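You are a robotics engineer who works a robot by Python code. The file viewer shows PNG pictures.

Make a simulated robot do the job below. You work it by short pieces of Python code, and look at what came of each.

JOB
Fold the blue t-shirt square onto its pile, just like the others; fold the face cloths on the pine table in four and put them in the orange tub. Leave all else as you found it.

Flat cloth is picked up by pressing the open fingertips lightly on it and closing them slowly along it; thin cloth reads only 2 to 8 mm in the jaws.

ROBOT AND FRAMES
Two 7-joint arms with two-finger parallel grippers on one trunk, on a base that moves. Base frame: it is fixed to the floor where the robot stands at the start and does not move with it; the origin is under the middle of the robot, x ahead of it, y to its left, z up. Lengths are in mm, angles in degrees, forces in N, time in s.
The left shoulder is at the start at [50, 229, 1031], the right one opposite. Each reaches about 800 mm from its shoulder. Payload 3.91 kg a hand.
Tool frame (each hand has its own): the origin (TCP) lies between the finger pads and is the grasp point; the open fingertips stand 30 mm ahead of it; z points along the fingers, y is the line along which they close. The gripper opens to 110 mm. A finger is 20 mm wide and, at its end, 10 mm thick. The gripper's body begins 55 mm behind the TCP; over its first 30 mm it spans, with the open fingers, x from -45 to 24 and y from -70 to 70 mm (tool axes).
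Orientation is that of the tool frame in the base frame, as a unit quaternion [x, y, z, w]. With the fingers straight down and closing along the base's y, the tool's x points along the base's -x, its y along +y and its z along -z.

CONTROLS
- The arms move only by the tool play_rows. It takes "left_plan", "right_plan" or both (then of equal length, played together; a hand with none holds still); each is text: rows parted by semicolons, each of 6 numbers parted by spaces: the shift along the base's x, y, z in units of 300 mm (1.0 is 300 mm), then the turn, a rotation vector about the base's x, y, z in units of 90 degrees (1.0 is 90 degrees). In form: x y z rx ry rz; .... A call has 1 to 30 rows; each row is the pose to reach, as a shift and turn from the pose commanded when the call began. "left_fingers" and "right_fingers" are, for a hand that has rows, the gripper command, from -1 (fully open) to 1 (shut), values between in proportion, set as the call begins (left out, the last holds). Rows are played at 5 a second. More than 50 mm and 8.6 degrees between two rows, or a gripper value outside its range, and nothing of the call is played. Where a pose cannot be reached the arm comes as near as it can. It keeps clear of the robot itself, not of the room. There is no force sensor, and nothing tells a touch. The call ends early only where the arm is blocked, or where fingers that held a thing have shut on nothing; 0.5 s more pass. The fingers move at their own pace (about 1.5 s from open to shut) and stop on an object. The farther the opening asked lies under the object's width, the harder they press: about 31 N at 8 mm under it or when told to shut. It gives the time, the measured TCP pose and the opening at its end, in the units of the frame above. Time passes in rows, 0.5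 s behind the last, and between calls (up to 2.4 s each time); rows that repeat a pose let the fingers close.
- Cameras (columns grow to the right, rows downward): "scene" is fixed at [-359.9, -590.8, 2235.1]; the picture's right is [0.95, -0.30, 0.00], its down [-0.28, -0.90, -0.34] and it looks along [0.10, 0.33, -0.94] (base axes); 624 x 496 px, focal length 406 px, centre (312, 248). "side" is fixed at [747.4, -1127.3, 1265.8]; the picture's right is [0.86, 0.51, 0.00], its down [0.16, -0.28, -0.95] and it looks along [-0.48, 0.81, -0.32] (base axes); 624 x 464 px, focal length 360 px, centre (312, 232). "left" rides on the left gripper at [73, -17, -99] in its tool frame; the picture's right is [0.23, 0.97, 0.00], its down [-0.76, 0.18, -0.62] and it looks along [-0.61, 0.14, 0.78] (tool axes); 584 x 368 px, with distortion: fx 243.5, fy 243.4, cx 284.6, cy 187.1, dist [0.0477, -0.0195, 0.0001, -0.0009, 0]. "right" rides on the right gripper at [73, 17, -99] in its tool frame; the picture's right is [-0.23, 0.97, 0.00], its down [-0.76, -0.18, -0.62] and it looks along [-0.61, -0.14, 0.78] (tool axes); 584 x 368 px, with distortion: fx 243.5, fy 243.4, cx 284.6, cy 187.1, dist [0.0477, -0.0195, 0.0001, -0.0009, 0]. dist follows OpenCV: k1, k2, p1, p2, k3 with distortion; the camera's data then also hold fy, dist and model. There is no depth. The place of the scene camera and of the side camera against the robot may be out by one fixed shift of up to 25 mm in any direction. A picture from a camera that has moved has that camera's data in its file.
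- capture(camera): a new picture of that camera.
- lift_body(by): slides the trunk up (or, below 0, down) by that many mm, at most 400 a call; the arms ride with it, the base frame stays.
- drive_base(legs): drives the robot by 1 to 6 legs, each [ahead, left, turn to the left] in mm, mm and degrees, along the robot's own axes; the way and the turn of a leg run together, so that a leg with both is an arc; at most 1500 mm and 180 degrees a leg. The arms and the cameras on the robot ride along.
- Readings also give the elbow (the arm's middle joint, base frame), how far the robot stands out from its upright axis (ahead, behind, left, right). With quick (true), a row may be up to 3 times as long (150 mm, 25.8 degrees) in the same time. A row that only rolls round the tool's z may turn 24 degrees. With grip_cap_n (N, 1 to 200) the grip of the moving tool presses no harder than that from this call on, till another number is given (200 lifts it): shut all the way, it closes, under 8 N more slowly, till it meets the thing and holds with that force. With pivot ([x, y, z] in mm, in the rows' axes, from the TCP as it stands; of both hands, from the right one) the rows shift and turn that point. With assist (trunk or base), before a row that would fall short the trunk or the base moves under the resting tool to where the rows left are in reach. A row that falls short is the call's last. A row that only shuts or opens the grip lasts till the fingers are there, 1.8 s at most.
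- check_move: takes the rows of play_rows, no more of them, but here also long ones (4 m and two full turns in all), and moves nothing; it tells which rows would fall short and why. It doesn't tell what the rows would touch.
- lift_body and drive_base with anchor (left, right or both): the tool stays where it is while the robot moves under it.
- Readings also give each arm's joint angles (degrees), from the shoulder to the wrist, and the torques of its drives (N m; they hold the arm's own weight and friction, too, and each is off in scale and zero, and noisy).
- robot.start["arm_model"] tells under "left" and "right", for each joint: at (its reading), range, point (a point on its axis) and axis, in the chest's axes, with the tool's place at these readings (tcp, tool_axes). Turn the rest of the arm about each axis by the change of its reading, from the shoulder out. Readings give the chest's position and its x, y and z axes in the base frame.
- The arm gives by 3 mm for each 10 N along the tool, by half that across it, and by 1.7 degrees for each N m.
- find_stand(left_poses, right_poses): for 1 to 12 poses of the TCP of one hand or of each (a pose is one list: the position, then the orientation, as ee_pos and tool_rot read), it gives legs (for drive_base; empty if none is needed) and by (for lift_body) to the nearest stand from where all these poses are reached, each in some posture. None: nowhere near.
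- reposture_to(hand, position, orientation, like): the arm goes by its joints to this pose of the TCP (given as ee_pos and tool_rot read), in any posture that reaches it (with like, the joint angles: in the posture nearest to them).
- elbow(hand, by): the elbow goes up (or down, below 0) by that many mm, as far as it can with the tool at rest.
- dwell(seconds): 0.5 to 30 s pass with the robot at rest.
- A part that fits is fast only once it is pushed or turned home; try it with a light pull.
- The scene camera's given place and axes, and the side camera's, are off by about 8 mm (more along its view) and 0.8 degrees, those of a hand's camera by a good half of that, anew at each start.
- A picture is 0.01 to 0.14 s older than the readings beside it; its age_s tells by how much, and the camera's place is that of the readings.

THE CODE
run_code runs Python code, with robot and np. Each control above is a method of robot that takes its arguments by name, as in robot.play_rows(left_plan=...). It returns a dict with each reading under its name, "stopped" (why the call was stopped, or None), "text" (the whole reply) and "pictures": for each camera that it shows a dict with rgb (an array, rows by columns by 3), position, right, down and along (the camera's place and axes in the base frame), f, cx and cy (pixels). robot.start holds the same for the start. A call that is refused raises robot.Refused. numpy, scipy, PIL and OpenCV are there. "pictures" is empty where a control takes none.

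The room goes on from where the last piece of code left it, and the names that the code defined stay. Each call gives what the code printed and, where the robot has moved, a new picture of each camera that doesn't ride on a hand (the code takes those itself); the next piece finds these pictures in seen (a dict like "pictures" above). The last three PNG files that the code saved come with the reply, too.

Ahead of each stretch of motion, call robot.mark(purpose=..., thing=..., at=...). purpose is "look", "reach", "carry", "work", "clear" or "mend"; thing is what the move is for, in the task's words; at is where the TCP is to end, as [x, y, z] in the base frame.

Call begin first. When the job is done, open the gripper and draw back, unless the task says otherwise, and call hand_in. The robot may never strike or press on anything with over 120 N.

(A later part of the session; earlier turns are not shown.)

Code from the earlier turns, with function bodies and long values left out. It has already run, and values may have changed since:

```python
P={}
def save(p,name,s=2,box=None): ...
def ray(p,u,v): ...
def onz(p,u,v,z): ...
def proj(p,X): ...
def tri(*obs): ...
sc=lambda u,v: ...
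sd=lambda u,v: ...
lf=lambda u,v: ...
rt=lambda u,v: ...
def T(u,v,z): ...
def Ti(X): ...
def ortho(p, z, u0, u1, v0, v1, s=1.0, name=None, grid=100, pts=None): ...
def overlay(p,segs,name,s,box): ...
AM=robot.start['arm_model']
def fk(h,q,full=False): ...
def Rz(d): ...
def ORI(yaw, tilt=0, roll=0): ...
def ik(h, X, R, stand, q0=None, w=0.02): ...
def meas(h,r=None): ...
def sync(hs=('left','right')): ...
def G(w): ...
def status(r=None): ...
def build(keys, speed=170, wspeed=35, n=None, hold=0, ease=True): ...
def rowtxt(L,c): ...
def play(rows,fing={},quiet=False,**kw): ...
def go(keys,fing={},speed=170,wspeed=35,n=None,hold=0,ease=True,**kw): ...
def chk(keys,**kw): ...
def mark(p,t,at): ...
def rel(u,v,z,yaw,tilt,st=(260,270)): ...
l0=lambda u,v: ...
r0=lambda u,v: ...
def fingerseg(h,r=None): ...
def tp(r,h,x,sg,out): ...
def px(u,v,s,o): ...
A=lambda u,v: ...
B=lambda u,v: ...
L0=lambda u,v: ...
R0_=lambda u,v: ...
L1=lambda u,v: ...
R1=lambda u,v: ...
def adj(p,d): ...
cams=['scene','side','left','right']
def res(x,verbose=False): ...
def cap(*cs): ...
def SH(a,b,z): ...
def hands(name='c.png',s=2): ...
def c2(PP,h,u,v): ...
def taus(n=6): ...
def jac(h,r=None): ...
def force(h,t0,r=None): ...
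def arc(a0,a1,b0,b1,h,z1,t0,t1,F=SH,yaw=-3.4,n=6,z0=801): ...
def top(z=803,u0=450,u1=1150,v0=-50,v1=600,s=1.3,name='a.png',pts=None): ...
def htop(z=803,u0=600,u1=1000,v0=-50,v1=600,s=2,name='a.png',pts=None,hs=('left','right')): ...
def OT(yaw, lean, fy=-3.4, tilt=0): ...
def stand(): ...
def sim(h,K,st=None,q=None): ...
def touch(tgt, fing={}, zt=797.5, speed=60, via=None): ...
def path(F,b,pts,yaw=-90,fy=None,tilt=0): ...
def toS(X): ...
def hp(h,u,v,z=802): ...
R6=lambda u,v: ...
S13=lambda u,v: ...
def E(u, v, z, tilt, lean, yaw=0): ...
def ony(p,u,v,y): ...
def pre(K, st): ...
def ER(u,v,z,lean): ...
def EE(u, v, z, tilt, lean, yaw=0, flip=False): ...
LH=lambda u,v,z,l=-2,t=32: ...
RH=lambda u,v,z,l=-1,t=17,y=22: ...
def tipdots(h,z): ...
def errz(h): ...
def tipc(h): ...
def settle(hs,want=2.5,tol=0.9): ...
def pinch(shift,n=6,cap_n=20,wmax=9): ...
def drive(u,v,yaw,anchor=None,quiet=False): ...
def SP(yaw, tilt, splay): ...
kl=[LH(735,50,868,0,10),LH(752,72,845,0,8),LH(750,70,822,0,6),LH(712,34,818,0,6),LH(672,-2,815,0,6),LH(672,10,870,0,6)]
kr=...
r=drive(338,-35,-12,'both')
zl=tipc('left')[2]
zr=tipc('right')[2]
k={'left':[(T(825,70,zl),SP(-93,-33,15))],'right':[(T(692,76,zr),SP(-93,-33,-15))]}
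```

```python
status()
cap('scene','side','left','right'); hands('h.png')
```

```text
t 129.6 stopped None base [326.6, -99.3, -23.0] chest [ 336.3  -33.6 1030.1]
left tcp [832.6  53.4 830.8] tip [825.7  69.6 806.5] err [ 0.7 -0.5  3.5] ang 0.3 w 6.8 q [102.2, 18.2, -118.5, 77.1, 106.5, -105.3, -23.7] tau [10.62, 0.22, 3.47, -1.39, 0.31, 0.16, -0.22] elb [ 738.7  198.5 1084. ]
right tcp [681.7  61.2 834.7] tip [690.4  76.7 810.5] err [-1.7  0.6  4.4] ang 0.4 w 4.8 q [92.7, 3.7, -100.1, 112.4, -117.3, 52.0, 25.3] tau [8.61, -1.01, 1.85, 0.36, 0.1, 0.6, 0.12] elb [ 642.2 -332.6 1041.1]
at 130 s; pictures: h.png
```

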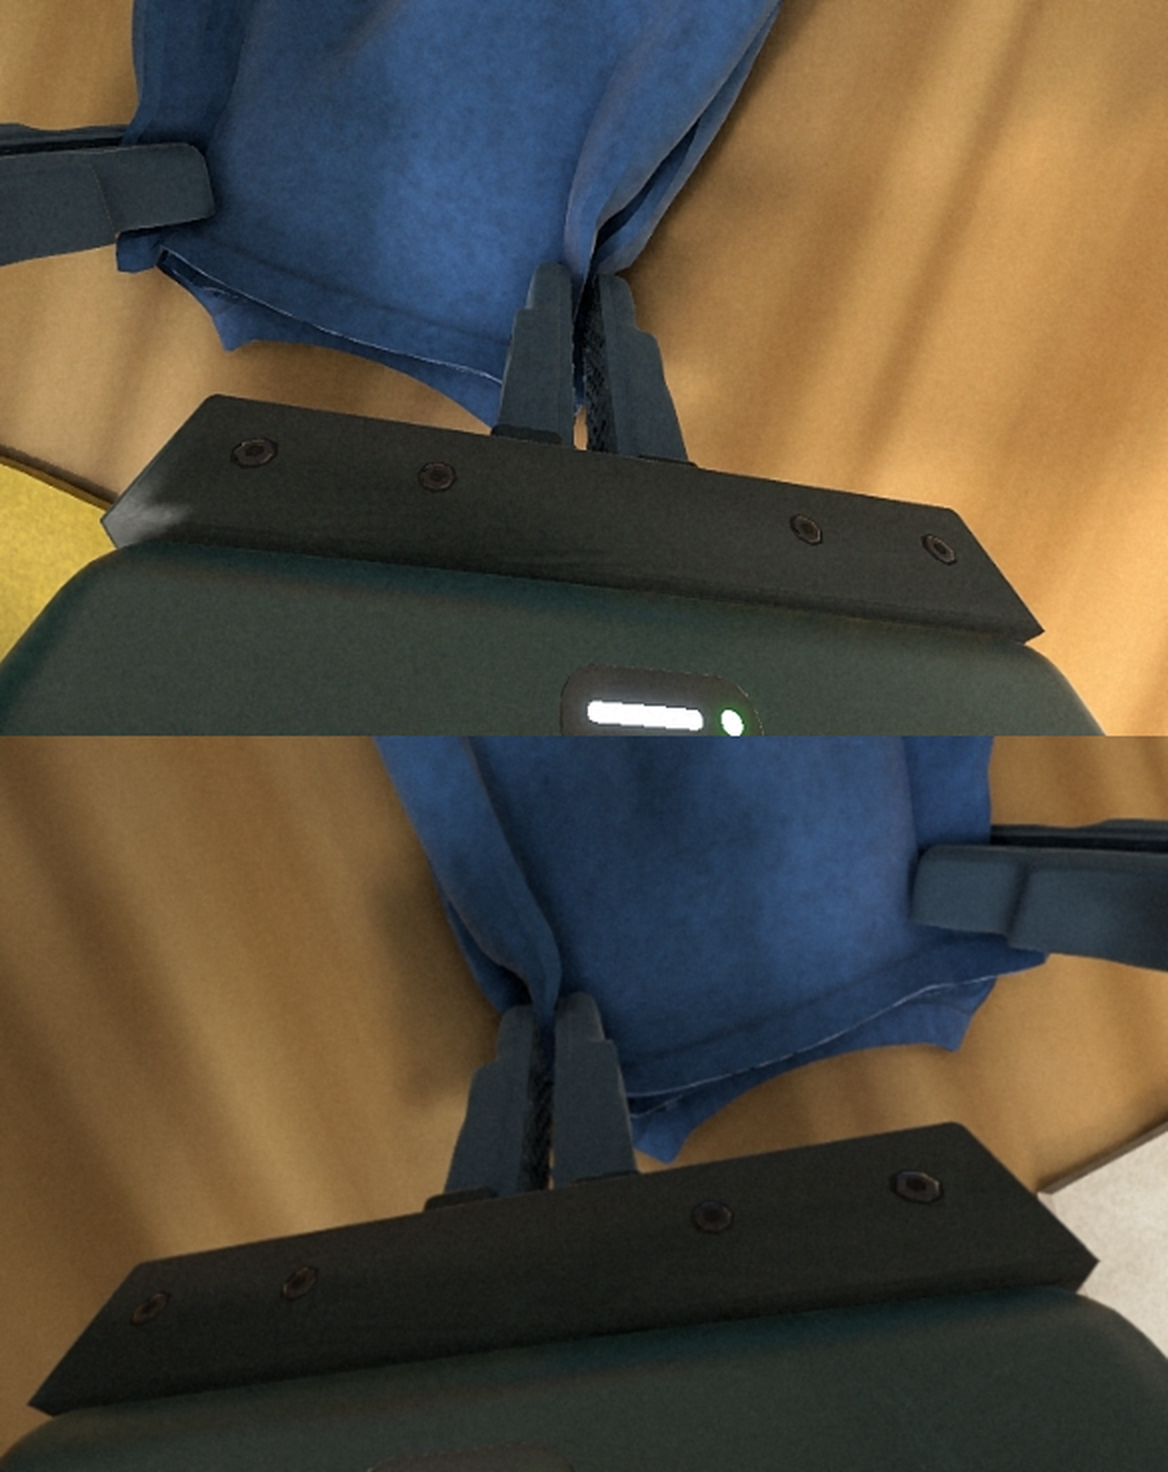

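```python
save(P['scene'],'s.png',2); save(P['side'],'d.png',2)
print(AM['left']['range'],AM['right']['range'])
```

```text
[[-66.0, 170.0], [-23.0, 147.0], [-147.0, 147.0], [2.0, 144.0], [-164.0, 164.0], [-115.0, 115.0], [-172.0, 172.0]] [[-66.0, 170.0], [-23.0, 147.0], [-147.0, 147.0], [2.0, 144.0], [-164.0, 164.0], [-115.0, 115.0], [-172.0, 172.0]]
at 130 s; pictures: s.png, d.png
```

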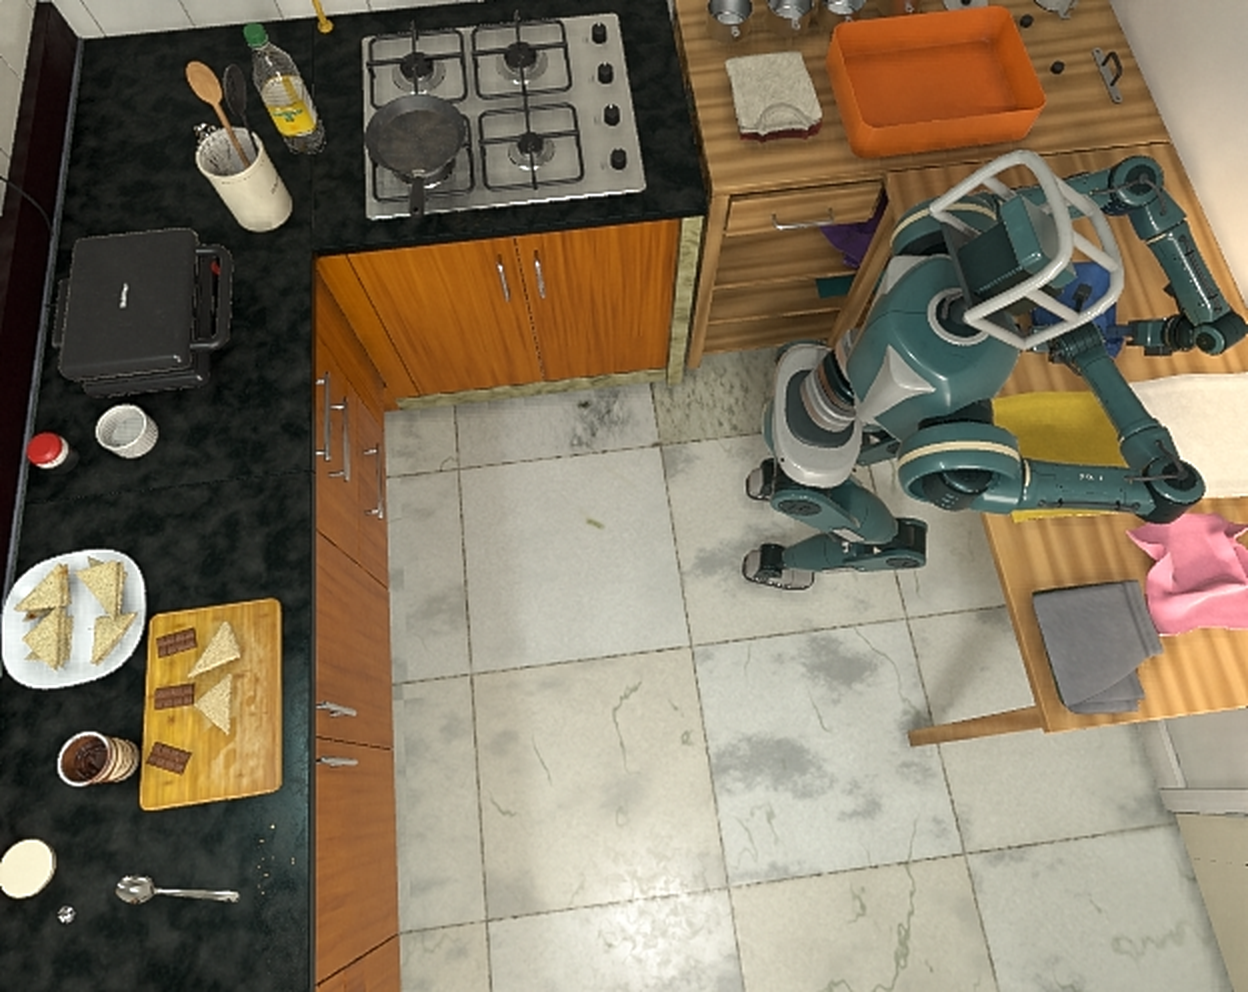

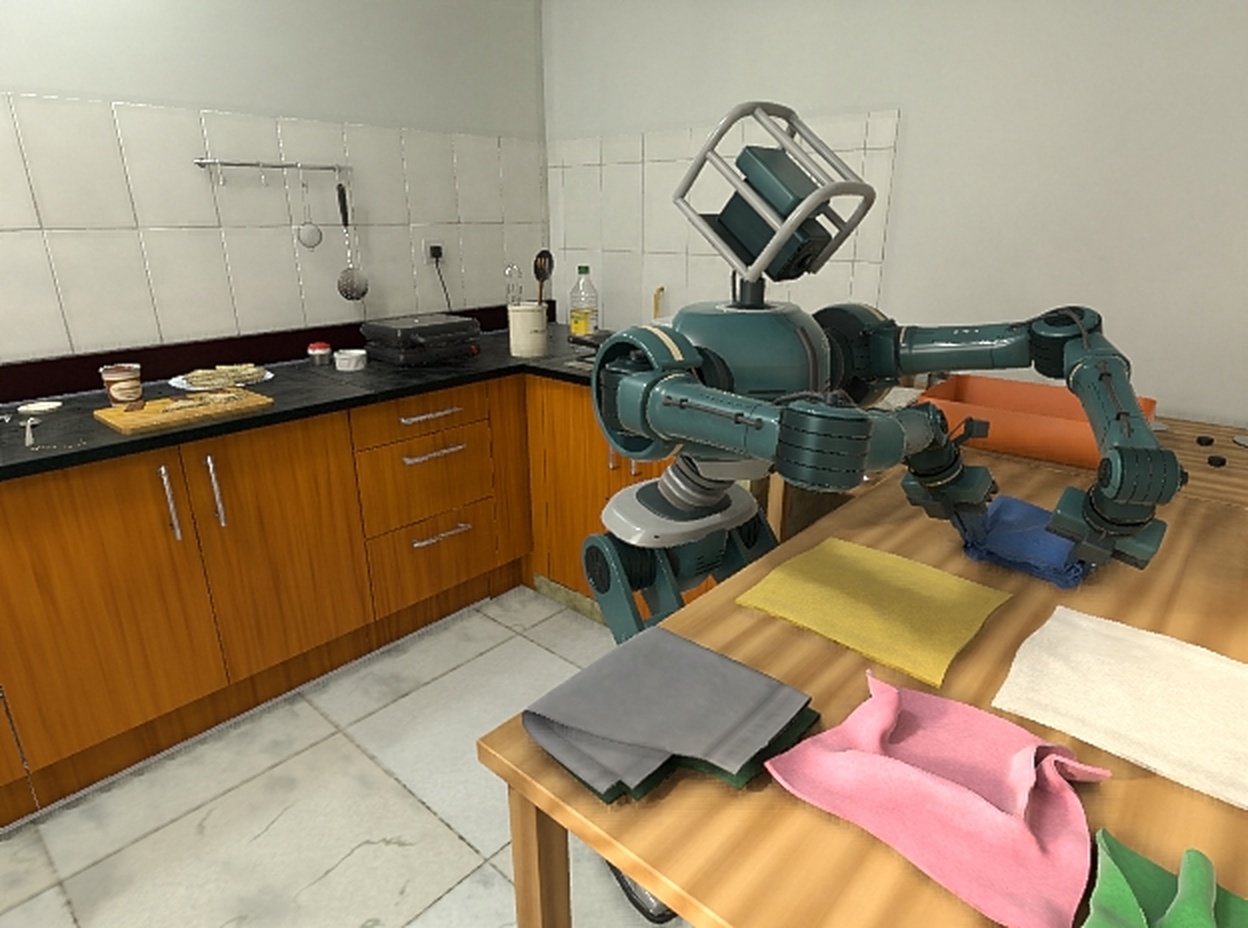

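```python
def PAIR(u,v,z,yaw,tilt,sl=15,sr=-15,d=134,dz=0):
    n=np.array([-np.sin(np.radians(yaw)),np.cos(np.radians(yaw))])
    return {'left':(T(u+n[0]*d/2,v+n[1]*d/2,z+dz),SP(yaw,tilt,sl)),'right':(T(u-n[0]*d/2,v-n[1]*d/2,z-dz),SP(yaw,tilt,sr))}
def KEYS(L): return {h:[p[h] for p in L] for h in ('left','right')}
L1=[PAIR(760,100,850,-93,-25),PAIR(762,140,920,-93,-10),PAIR(764,165,995,-90,2)]
L2=[PAIR(775,120,1050,-65,18),PAIR(790,30,1090,-35,35),PAIR(800,-70,1110,-5,48)]
K=KEYS(L1+L2)
for h in K: sim(h,K[h])
chk(K)
```

```text
left [826.9  96.5 850. ] [ 108.   28. -115.   84.  109. -105.  -28.] 0.0 0.0 [ 724.3  252.9 1109. ]
left [828.9 136.5 920. ] [ 115.   43. -109.   87.  114. -106.  -38.] 0.0 0.0 [ 689.6  326.1 1126.2]
left [831. 165. 995.] [ 121.   49. -104.   81.  121. -112.  -43.] 0.0 0.0 [ 663.2  359.1 1136.6]
left [ 835.7  148.3 1050. ] [ 126.   57. -100.   83.  129. -101.  -22.] 0.0 0.0 [ 633.8  392.3 1135.2]
left [ 828.4   84.9 1090. ] [133.  64. -98. 105. 119. -77.  18.] 0.0 0.0 [ 601.7  419.7 1132.5]
left [ 805.8   -3.3 1110. ] [140.  48. -98. 122.  89. -74.  78.] 0.0 0.0 [ 620.5  361.3 1198.6]
right [693.1 103.5 850. ] [  99.   -6.  -94.  103. -104.   62.   19.] 0.0 0.0 [ 644.3 -281.6 1077.1]
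right [695.1 143.5 920. ] [115. -21. -90.  82. -82.  75.   7.] 2.5 0.7 [ 615.4 -194.4 1148. ]
right [697. 165. 995.] [130. -21. -90.  75. -66.  77.  -7.] 33.7 9.0 [ 575.2 -185.8 1212.5]
right [ 714.3   91.7 1050. ] [137. -21. -90.  69. -66.  92. -41.] 9.8 2.7 [ 553.2 -181.2 1236.1]
right [ 751.6  -24.9 1090. ] [138.   0. -92.  92. -79.  87. -70.] 0.0 0.0 [ 543.4 -292.6 1261.4]
right [ 794.2 -136.7 1110. ] [ 131.   31.  -92.  111.  -92.   68. -106.] 0.0 0.0 [ 511.5 -451.9 1210.1]
right hand would fall short: row 8, 9, 10, 11, 12, 13, 14 (row 8: joint 2 at its end (1 is at the shoulder); short by 35.0 mm and 5.0 degrees; another posture of the arm reaches the last pose; with assist the robot looks for a place from which the rows are in reach)
at 130 s; pictures: scene, side
```

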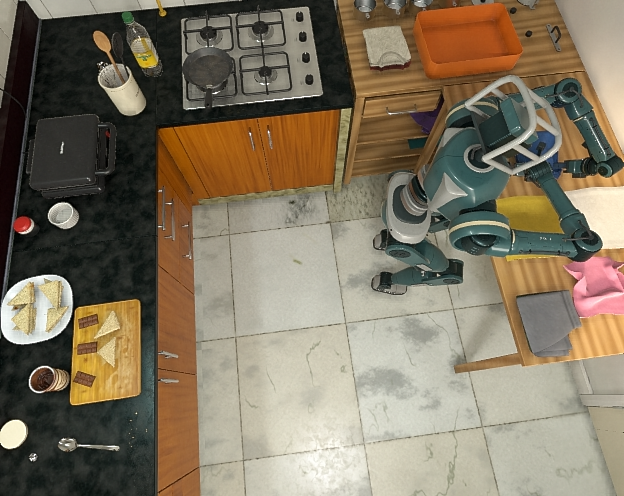

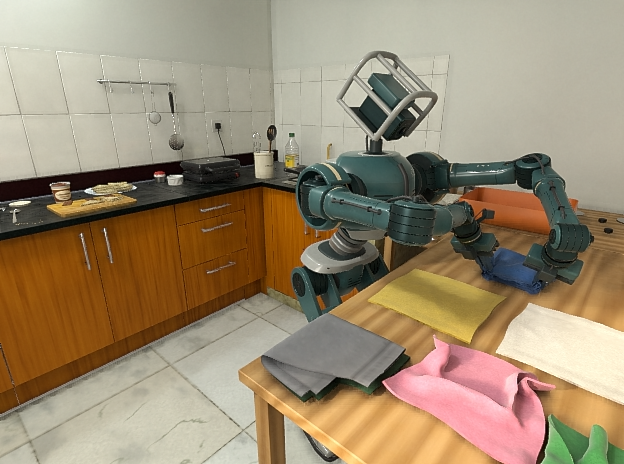

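```python
L1=[PAIR(760,95,850,-93,-28),PAIR(760,108,920,-93,-22),PAIR(762,105,990,-90,-12)]
L2=[PAIR(775,60,1050,-65,10),PAIR(795,0,1090,-35,32),PAIR(815,-70,1110,-5,48)]
K=KEYS(L1+L2)
for h in K: sim(h,K[h])
chk(K)
```

```text
left [826.9  91.5 850. ] [ 108.   26. -116.   82.  108. -106.  -27.] 0.0 0.0 [ 727.4  238.7 1109.2]
left [826.9 104.5 920. ] [ 115.   31. -112.   83.  113. -111.  -31.] 0.0 0.0 [ 709.9  269.3 1138.4]
left [829. 105. 990.] [ 122.   34. -110.   79.  121. -113.  -34.] 0.0 0.0 [ 691.   287.4 1165.3]
left [ 835.7   88.3 1050. ] [ 127.   45. -105.   79.  131. -101.  -16.] 0.0 0.0 [ 661.4  339.7 1167. ]
left [ 833.4   54.9 1090. ] [ 135.   57. -103.  101.  121.  -75.   20.] 0.0 0.0 [ 615.5  396.  1158.4]
left [ 820.8   -3.3 1110. ] [ 142.   47. -103.  119.   90.  -70.   76.] 0.0 0.0 [ 615.3  359.6 1206. ]
right [693.1  98.5 850. ] [  98.   -3.  -95.  106. -106.   59.   21.] 0.0 0.0 [ 643.9 -296.5 1073.1]
right [693.1 111.5 920. ] [106.  -8. -86.  98. -93.  70.  14.] 0.0 0.0 [ 636.3 -265.7 1115.1]
right [695. 105. 990.] [114. -13. -79.  85. -82.  85.   1.] 0.0 0.0 [ 620.  -236.3 1155.4]
right [ 714.3   31.7 1050. ] [121. -10. -77.  80. -79. 102. -35.] 0.0 0.0 [ 602.7 -248.3 1190.8]
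right [ 756.6  -54.9 1090. ] [124.   5. -78.  94. -90.  99. -71.] 0.0 0.0 [ 585.6 -327.3 1207.4]
right [ 809.2 -136.7 1110. ] [ 116.   29.  -76.  108. -101.   79. -109.] 0.0 0.0 [ 554.3 -449.9 1158.4]
every row is in reach
at 130 s; pictures: scene, side
```

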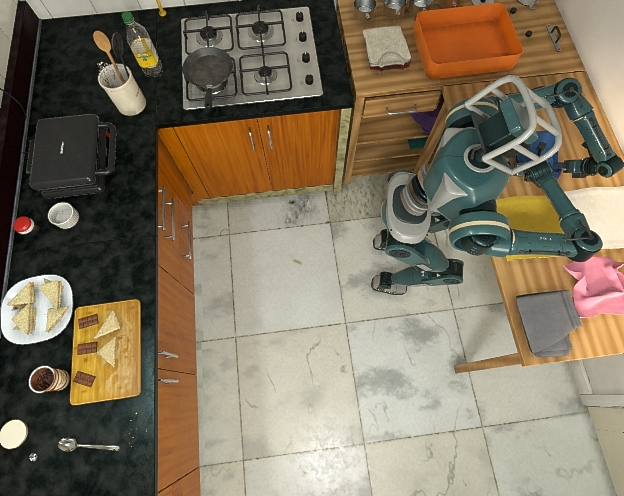

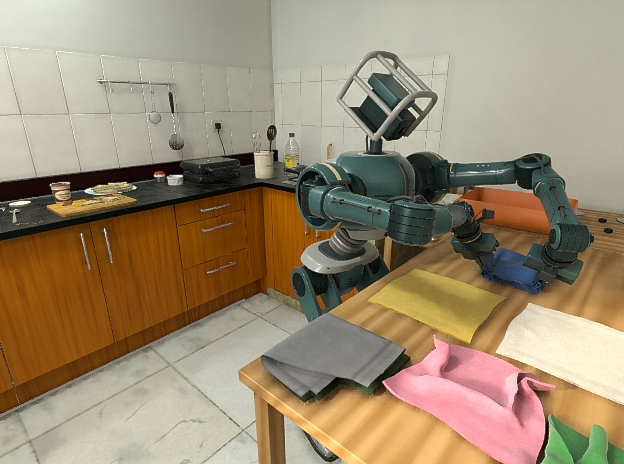

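```python
mark('carry','blue t-shirt',T(760,102,885))
go(KEYS([PAIR(760,92,845,-93,-29),PAIR(760,102,885,-93,-25)]),speed=110)
cap('scene','side','left','right'); hands('h.png'); save(P['side'],'d.png',5,(420,190,620,330))
```

```text
t 131.2 stopped None base [326.6, -99.3, -23.0] chest [ 337.1  -33.3 1029.2]
left tcp [833.8  85.6 911.3] tip [826.6  98.2 885. ] err [-0.2 -0.3  0. ] ang 0.1 w 6.5 q [114.1, 27.6, -118.0, 83.7, 113.2, -106.2, -29.5] tau [13.57, -0.11, 5.42, -2.9, -0.02, -0.62, -0.22] elb [ 716.3  251.2 1136.1]
right tcp [684.7  93.8 911.8] tip [693.1 105.7 885.6] err [-0.   0.1  0.5] ang 0.2 w 4.4 q [104.1, -5.4, -91.4, 102.8, -97.7, 63.0, 17.7] tau [11.1, 0.16, 5.91, -0.33, -0.2, -0.33, 0.11] elb [ 640.1 -280.9 1102.9]
at 132 s; pictures: scene, side, h.png, d.png
```

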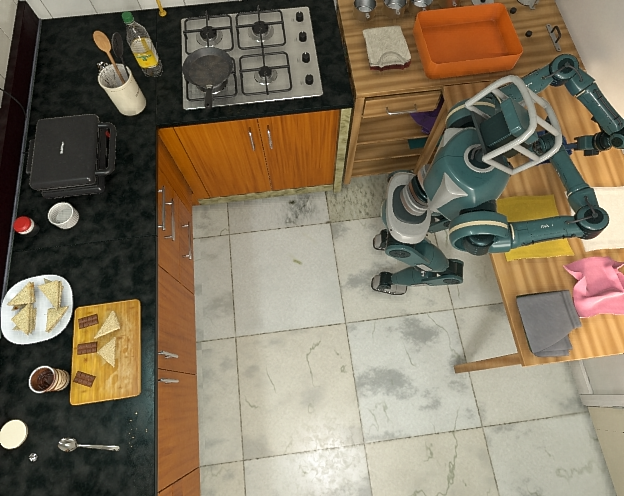

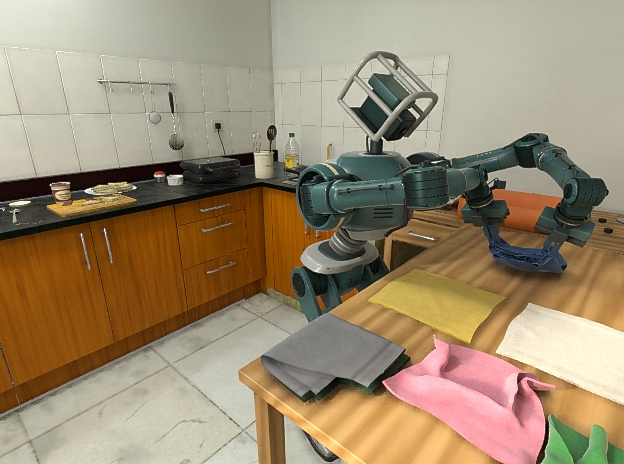

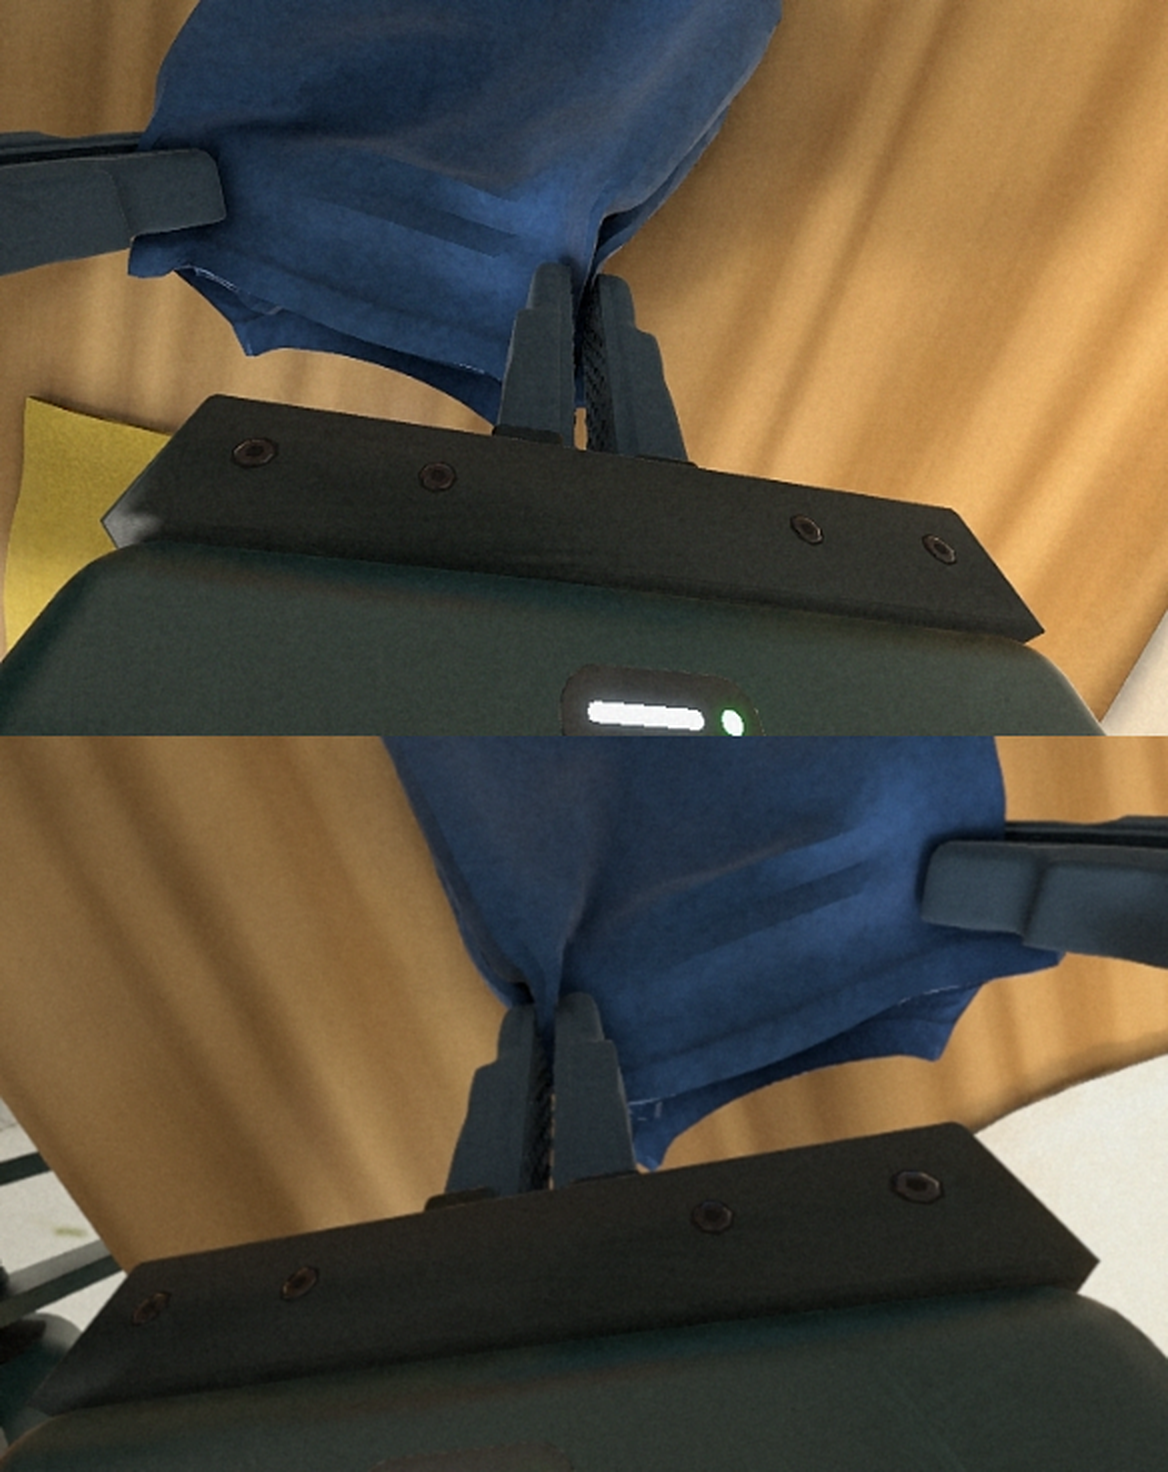

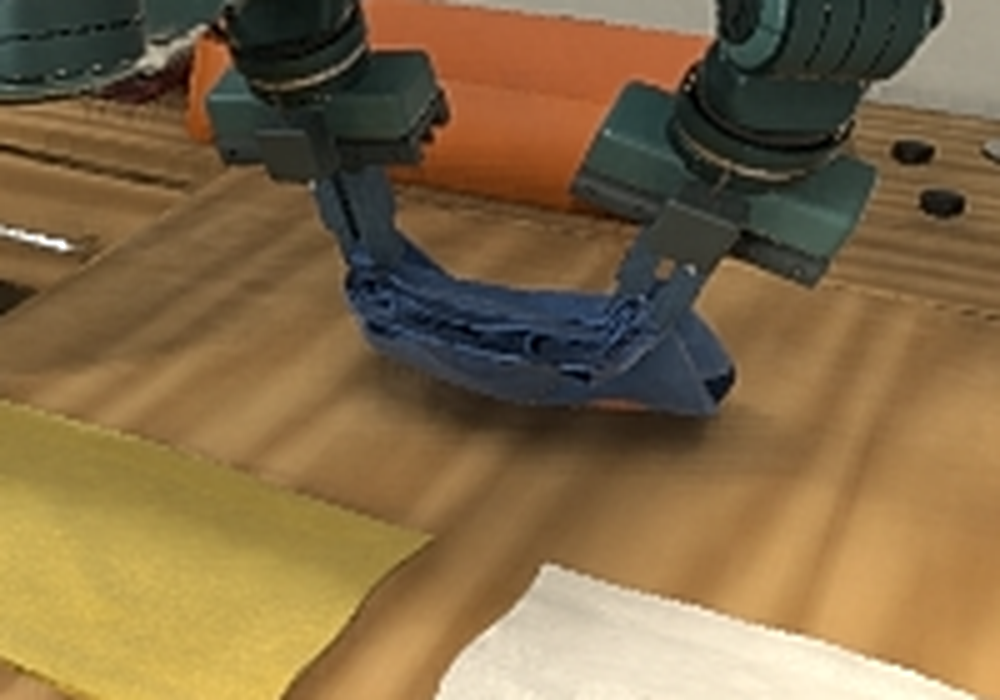

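```python
mark('carry','blue t-shirt',T(815,-70,1110))
go(KEYS([PAIR(761,106,940,-92,-19),PAIR(763,100,995,-88,-10)]+L2),speed=170,wspeed=36)
cap('scene','side','left','right'); hands('h.png'); save(P['side'],'d.png',4,(380,90,624,300))
```

```text
t 136.3 stopped None base [326.6, -99.2, -23.0] chest [ 337.   -33.3 1029.4]
left tcp [ 799.5    5.6 1130.2] tip [ 820.3   -4.2 1110.9] err [-0.5 -0.8  0.8] ang 0.4 w 6.1 q [151.1, 45.0, -113.0, 119.3, 93.8, -63.5, 75.9] tau [7.64, -1.67, 4.04, -5.48, -0.65, -0.45, -0.1] elb [ 592.6  357.5 1228.8]
right tcp [ 786.7 -142.6 1129.2] tip [ 808.9 -136.7 1109.9] err [-0.4 -0.  -0.2] ang 0.3 w 3.7 q [118.1, 29.6, -78.3, 108.4, -99.8, 77.3, -108.9] tau [10.92, 1.19, 4.61, -2.66, -0.75, 0.17, 0.08] elb [ 550.3 -451.2 1164. ]
at 137 s; pictures: scene, side, h.png, d.png
```

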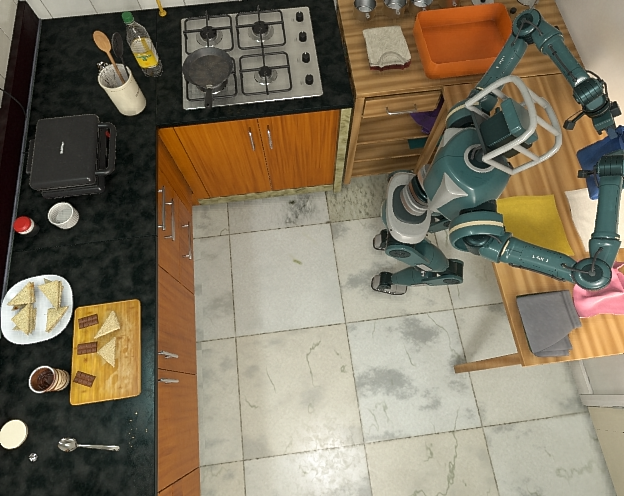

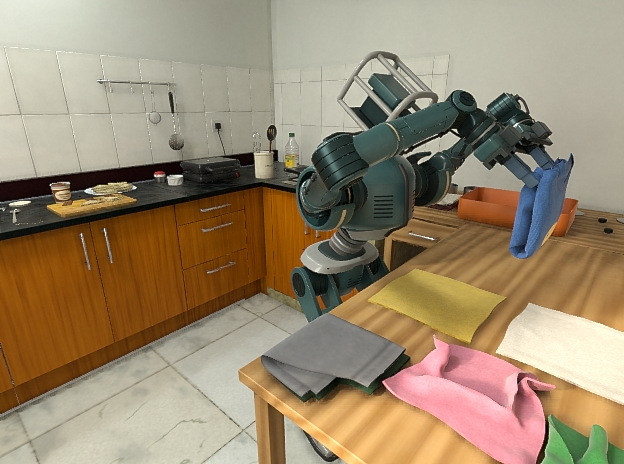

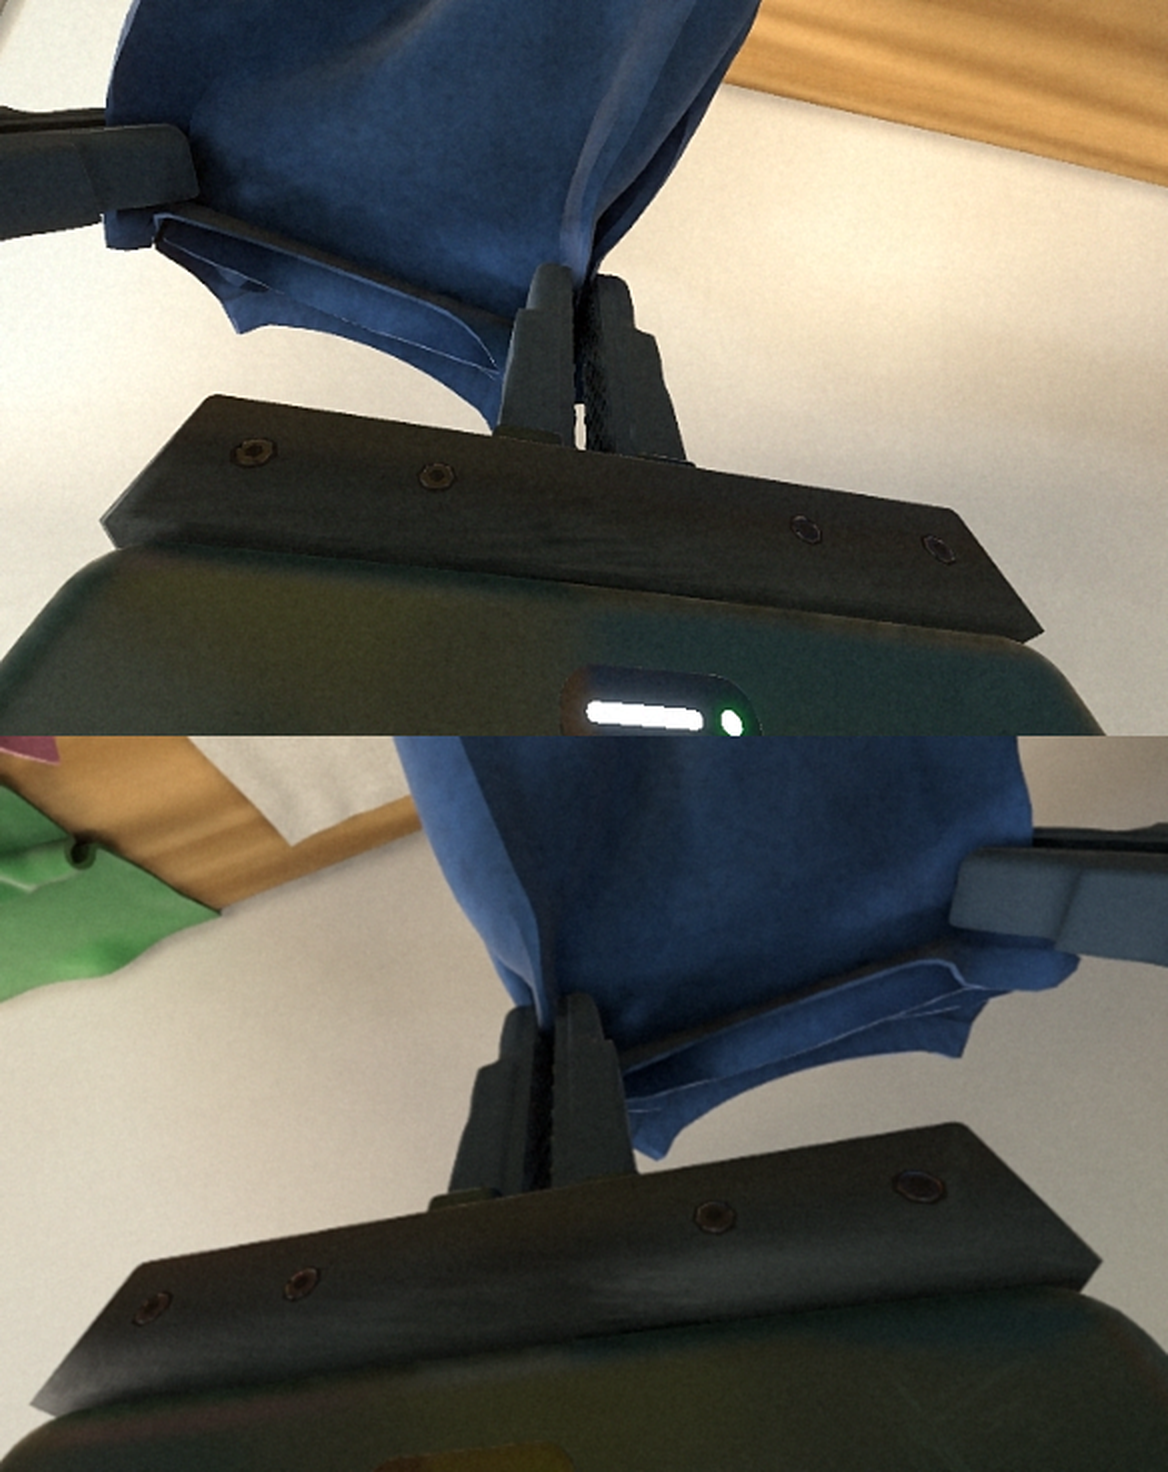

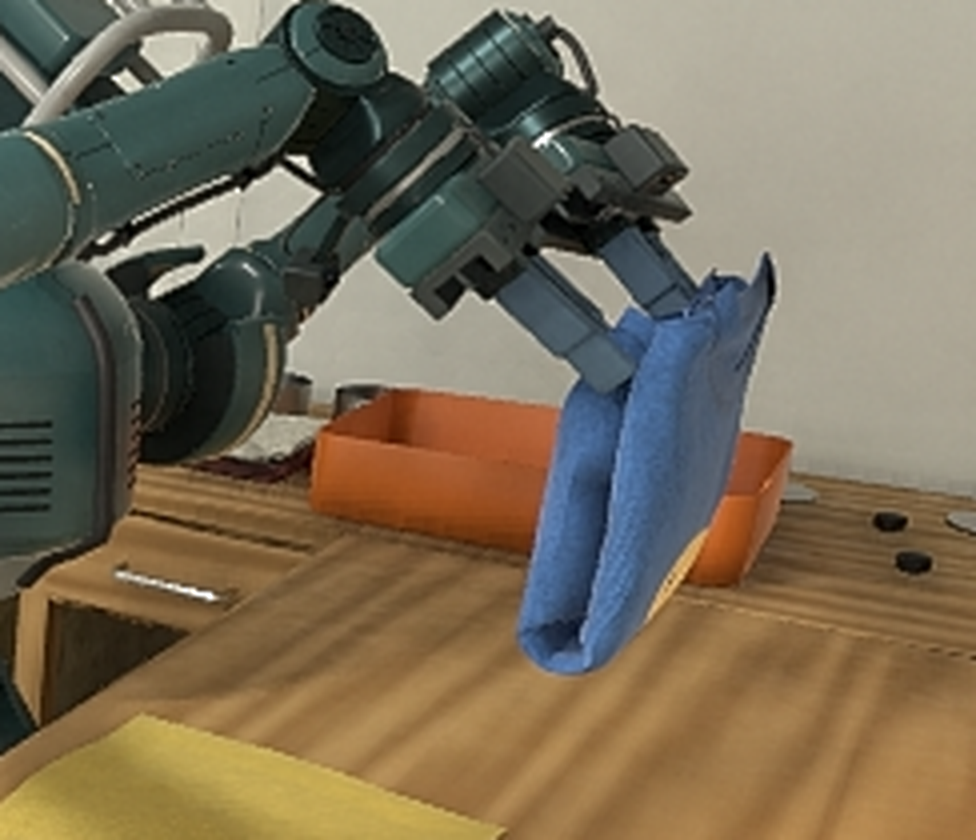

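```python
status()
cap('scene','side','left','right')
# packet plane: v of right side edge ~ -150
def onv(p,uu,vv,v):
    o,d=ray(p,uu,vv);o=Ti(o);d=Ti(d*1000)/1000;return (o+d*(v-o[1])/d[1]).round(0)
for q in [(520,640),(560,675),(600,665),(590,640),(600,385),(660,320),(770,255)]:
    print(q,onv(P['side'],*px(*q,4,(380,90)),-150))
a=ortho(P['scene'],822,100,480,480,980,2.4,'a.png',50)
save(ortho(P['right'],802,850,1250,-700,-100,1.8,None,50).__array__(),'b.png',1)
```

```text
t 136.3 stopped None base [326.6, -99.2, -23.0] chest [ 337.   -33.3 1029.4]
left tcp [ 799.5    5.6 1130.2] tip [ 820.3   -4.2 1110.9] err [-0.5 -0.8  0.8] ang 0.4 w 6.1 q [151.1, 45.0, -113.0, 119.3, 93.8, -63.5, 75.9] tau [7.64, -1.67, 4.04, -5.48, -0.65, -0.45, -0.1] elb [ 592.6  357.5 1228.8]
right tcp [ 786.7 -142.6 1129.2] tip [ 808.9 -136.7 1109.9] err [-0.4 -0.  -0.2] ang 0.3 w 3.7 q [118.1, 29.6, -78.3, 108.4, -99.8, 77.3, -108.9] tau [10.92, 1.19, 4.61, -2.66, -0.75, 0.17, 0.08] elb [ 550.3 -451.2 1164. ]
(520, 640) [ 787. -150.  964.]
(560, 675) [ 809. -150.  950.]
(600, 665) [ 826. -150.  961.]
(590, 640) [ 819. -150.  973.]
(600, 385) [ 800. -150. 1105.]
(660, 320) [ 820. -150. 1140.]
(770, 255) [ 857. -150. 1173.]
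Traceback (most recent call last):
  File "code58", line 9, in <module>
    save(ortho(P['right'],802,850,1250,-700,-100,1.8,None,50).__array__(),'b.png',1)
         ^^^^^^^^^^^^^^^^^^^^^^^^^^^^^^^^^^^^^^^^^^^^^^^^^^^^^^^^^^^^^^
AttributeError: 'Image' object has no attribute '__array__'
at 139 s; pictures: a.png
```

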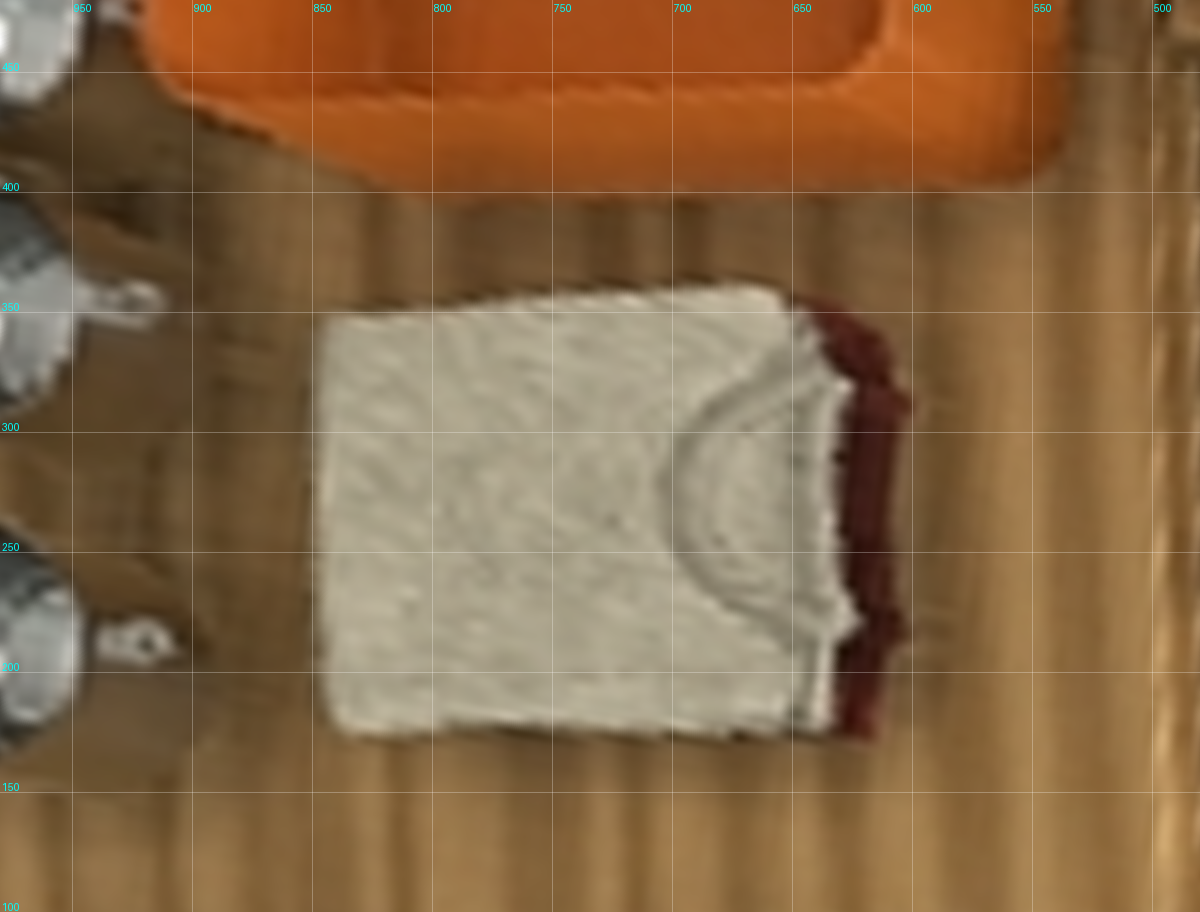

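```python
ortho(P['right'],802,850,1250,-700,-100,1.8,'b.png',50)
save(P['scene'],'a.png',7,(340,0,480,90))
st=(215,105,85,1030)
L3=[PAIR(268,700,1090,91,55,d=140),PAIR(263,850,1010,91,60,d=145),PAIR(263,850,985,91,62,d=145),PAIR(264,790,950,91,66,20,-10,148),PAIR(266,735,905,91,70,22,0,150),PAIR(267,695,868,91,70,24,6,150)]
K=KEYS(L3)
for h in K: sim(h,K[h],st)
chk({h:pre(K[h],st) for h in K})
for h in K:
    p,R=K[h][-1];x=p-30*R[:,2]
    print(h,'cam',Ti(x+R@np.array([73,17 if h=='right' else -17,-99])),[Ti(x+R@np.array([a,b,c])) for a in(24,) for b in(-70,70) for c in(-55,-85)])
```

```text
left [ 198.   698.8 1090. ] [ 137.   28. -116.  100.   79.  -52.   79.] 0.0 0.0 [-121.1  383.3 1230.9]
left [ 190.5  848.7 1010. ] [ 118.   19. -121.   72.   69.  -35.   72.] 0.0 0.0 [ -70.7  450.3 1159.3]
left [190.5 848.7 985. ] [ 115.   20. -121.   75.   58.  -34.   81.] 0.0 0.0 [ -75.6  455.8 1144.2]
left [190.  788.7 950. ] [ 109.   31. -115.   95.   32.  -40.   96.] 0.0 0.0 [-131.5  448.7 1109.8]
left [191.  733.7 905. ] [ 100.   37. -113.  108.   12.  -49.  106.] 0.0 0.0 [-157.2  444.9 1068.7]
left [192.  693.7 868. ] [  95.   39. -113.  115.    2.  -53.  110.] 0.0 0.0 [-168.9  440.7 1041.9]
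right [ 338.   701.2 1090. ] [ 110.   36.  -83.   96. -108.   63. -126.] 0.0 0.0 [ 634.2  365.7 1121.4]
right [ 335.5  851.3 1010. ] [  98.   20.  -87.   62. -112.   42. -142.] 0.0 0.0 [ 560.8  421.2 1071. ]
right [335.5 851.3 985. ] [  95.   22.  -88.   65. -119.   38. -137.] 0.0 0.0 [ 568.   420.  1055.9]
right [338.  791.3 950. ] [  88.   30.  -85.   89. -146.   49. -114.] 0.0 0.0 [ 608.7  400.2 1019.9]
right [341.  736.3 905. ] [  97.   29. -108.  103. -162.   63.  -82.] 0.0 0.0 [ 604.8  401.1 1058.7]
right [342.  696.3 868. ] [ 103.   23. -122.  109. -162.   74.  -67.] 0.0 0.0 [ 575.4  412.4 1085.8]
every row is in reach
left cam [157.6 550.9 842.1] [array([223.3, 586.3, 881.7]), array([211.5, 560.3, 891.1]), array([ 94.5, 637.6, 862.3]), array([ 82.7, 611.6, 871.6])]
right cam [314.1 551.9 842.7] [array([404.4, 602.9, 876.9]), array([401.7, 574.8, 887.1]), array([264.9, 614.2, 871.9]), array([262.3, 586.1, 882.1])]
at 139 s; pictures: scene, side, b.png, a.png
```

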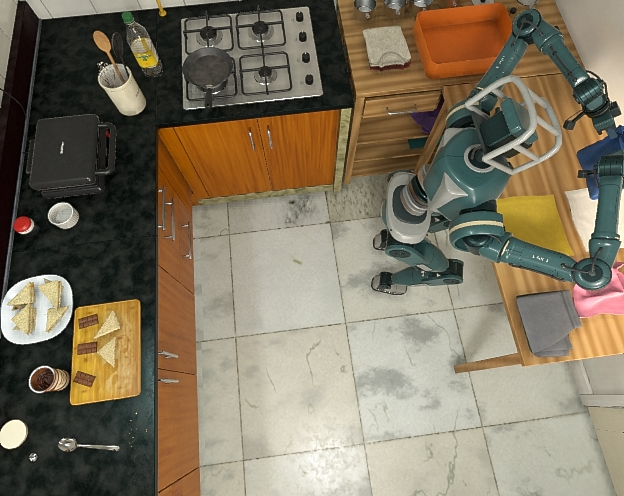

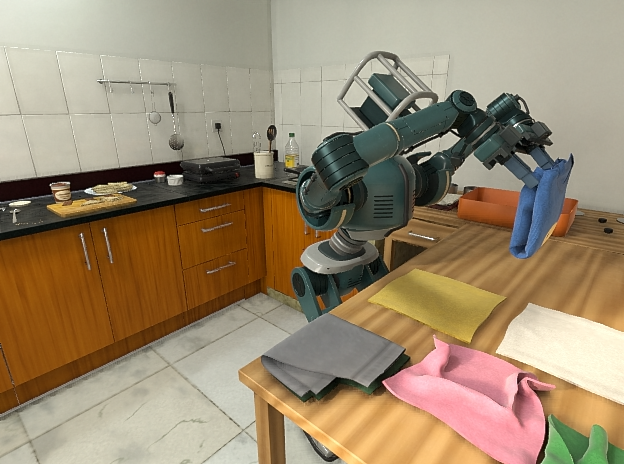

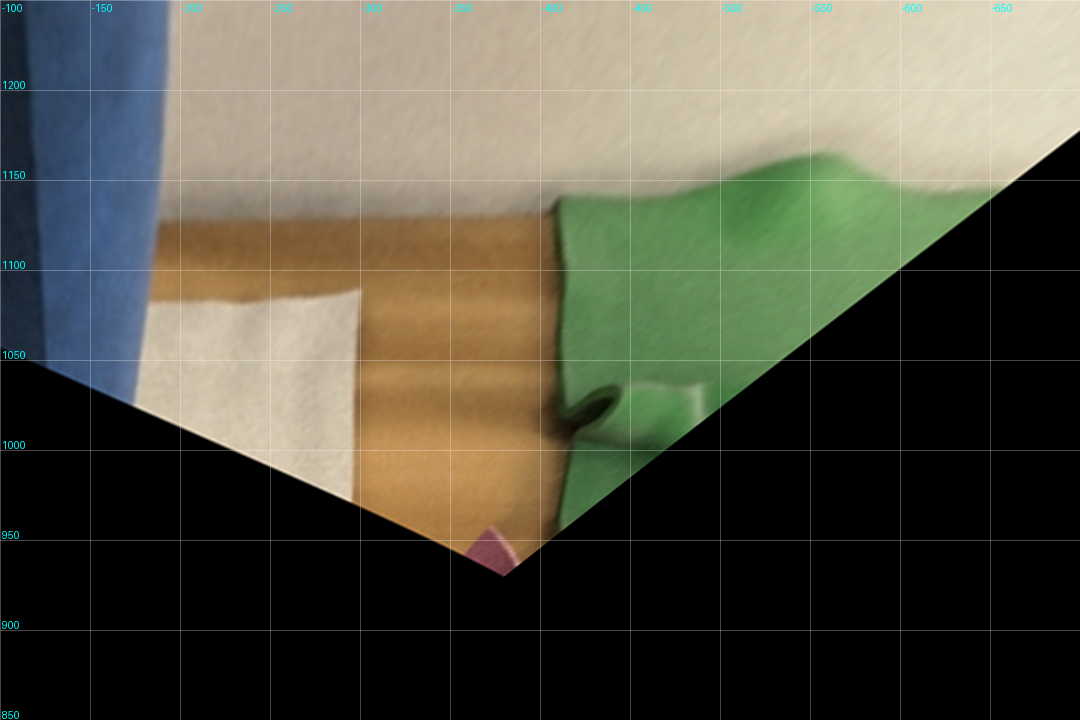

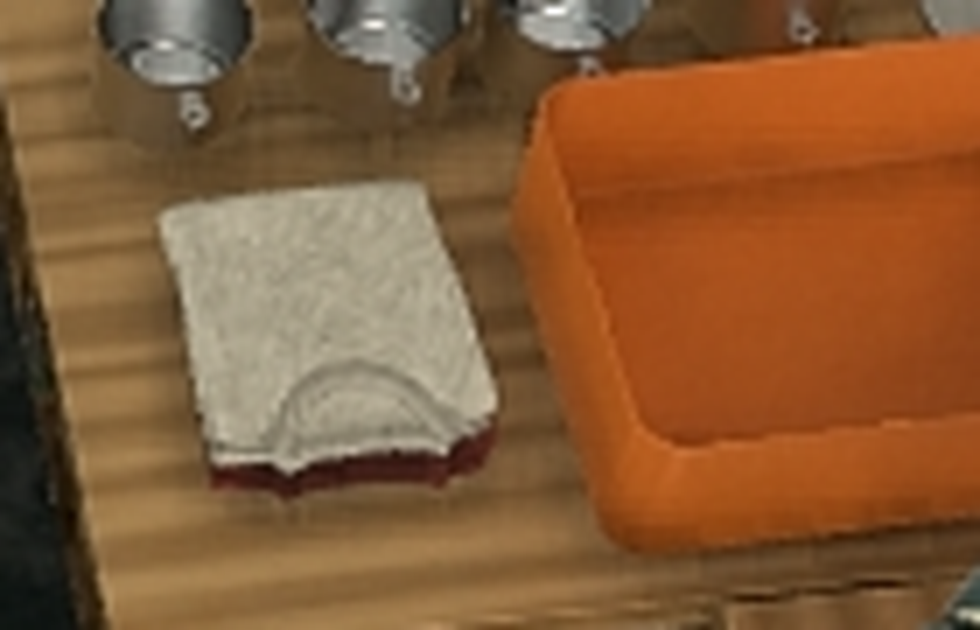

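```python
st=(215,105,85,1030)
mark('carry','blue t-shirt',T(215+473*np.cos(np.radians(85))-65*np.sin(np.radians(85)),105+473*np.sin(np.radians(85))+65*np.cos(np.radians(85)),1110))
r=drive(215,105,85)
cap('scene','side','left','right'); hands('h.png'); save(P['side'],'d.png',4,(300,80,540,290)); save(P['scene'],'s.png',4,(260,0,560,260))
```

```text
t 145.9 stopped stopped in leg 1: the robot was blocked (the scanner: something stands in the base's way); the commanded pose is now the measured one base [326.0, -19.7, 10.5] chest [ 324.2   38.7 1029.3]
left tcp [ 689.4  326.  1128.8] tip [ 712.   329.  1109.4] err [0. 0. 0.] ang 0.0 w 6.1 q [150.8, 45.1, -112.9, 119.1, 94.1, -63.3, 75.3] tau [7.91, -1.01, 4.45, -5.08, -0.67, -0.2, -0.14] elb [ 322.4  505.8 1228.1]
right tcp [ 759.2  197.1 1128.3] tip [ 774.5  214.3 1109. ] err [0. 0. 0.] ang 0.0 w 3.7 q [118.1, 29.3, -78.5, 108.3, -99.9, 77.4, -108.5] tau [11.89, -0.15, 4.95, -2.61, -0.67, 0.09, 0.06] elb [ 732.9 -190.7 1165. ]
base [323.8  42.9   0. ] 21.5 stopped in leg 1: the robot was blocked (the scanner: something stands in the base's way); the commanded pose is now the measured one
at 146 s; pictures: scene, side, h.png, d.png, s.png
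```

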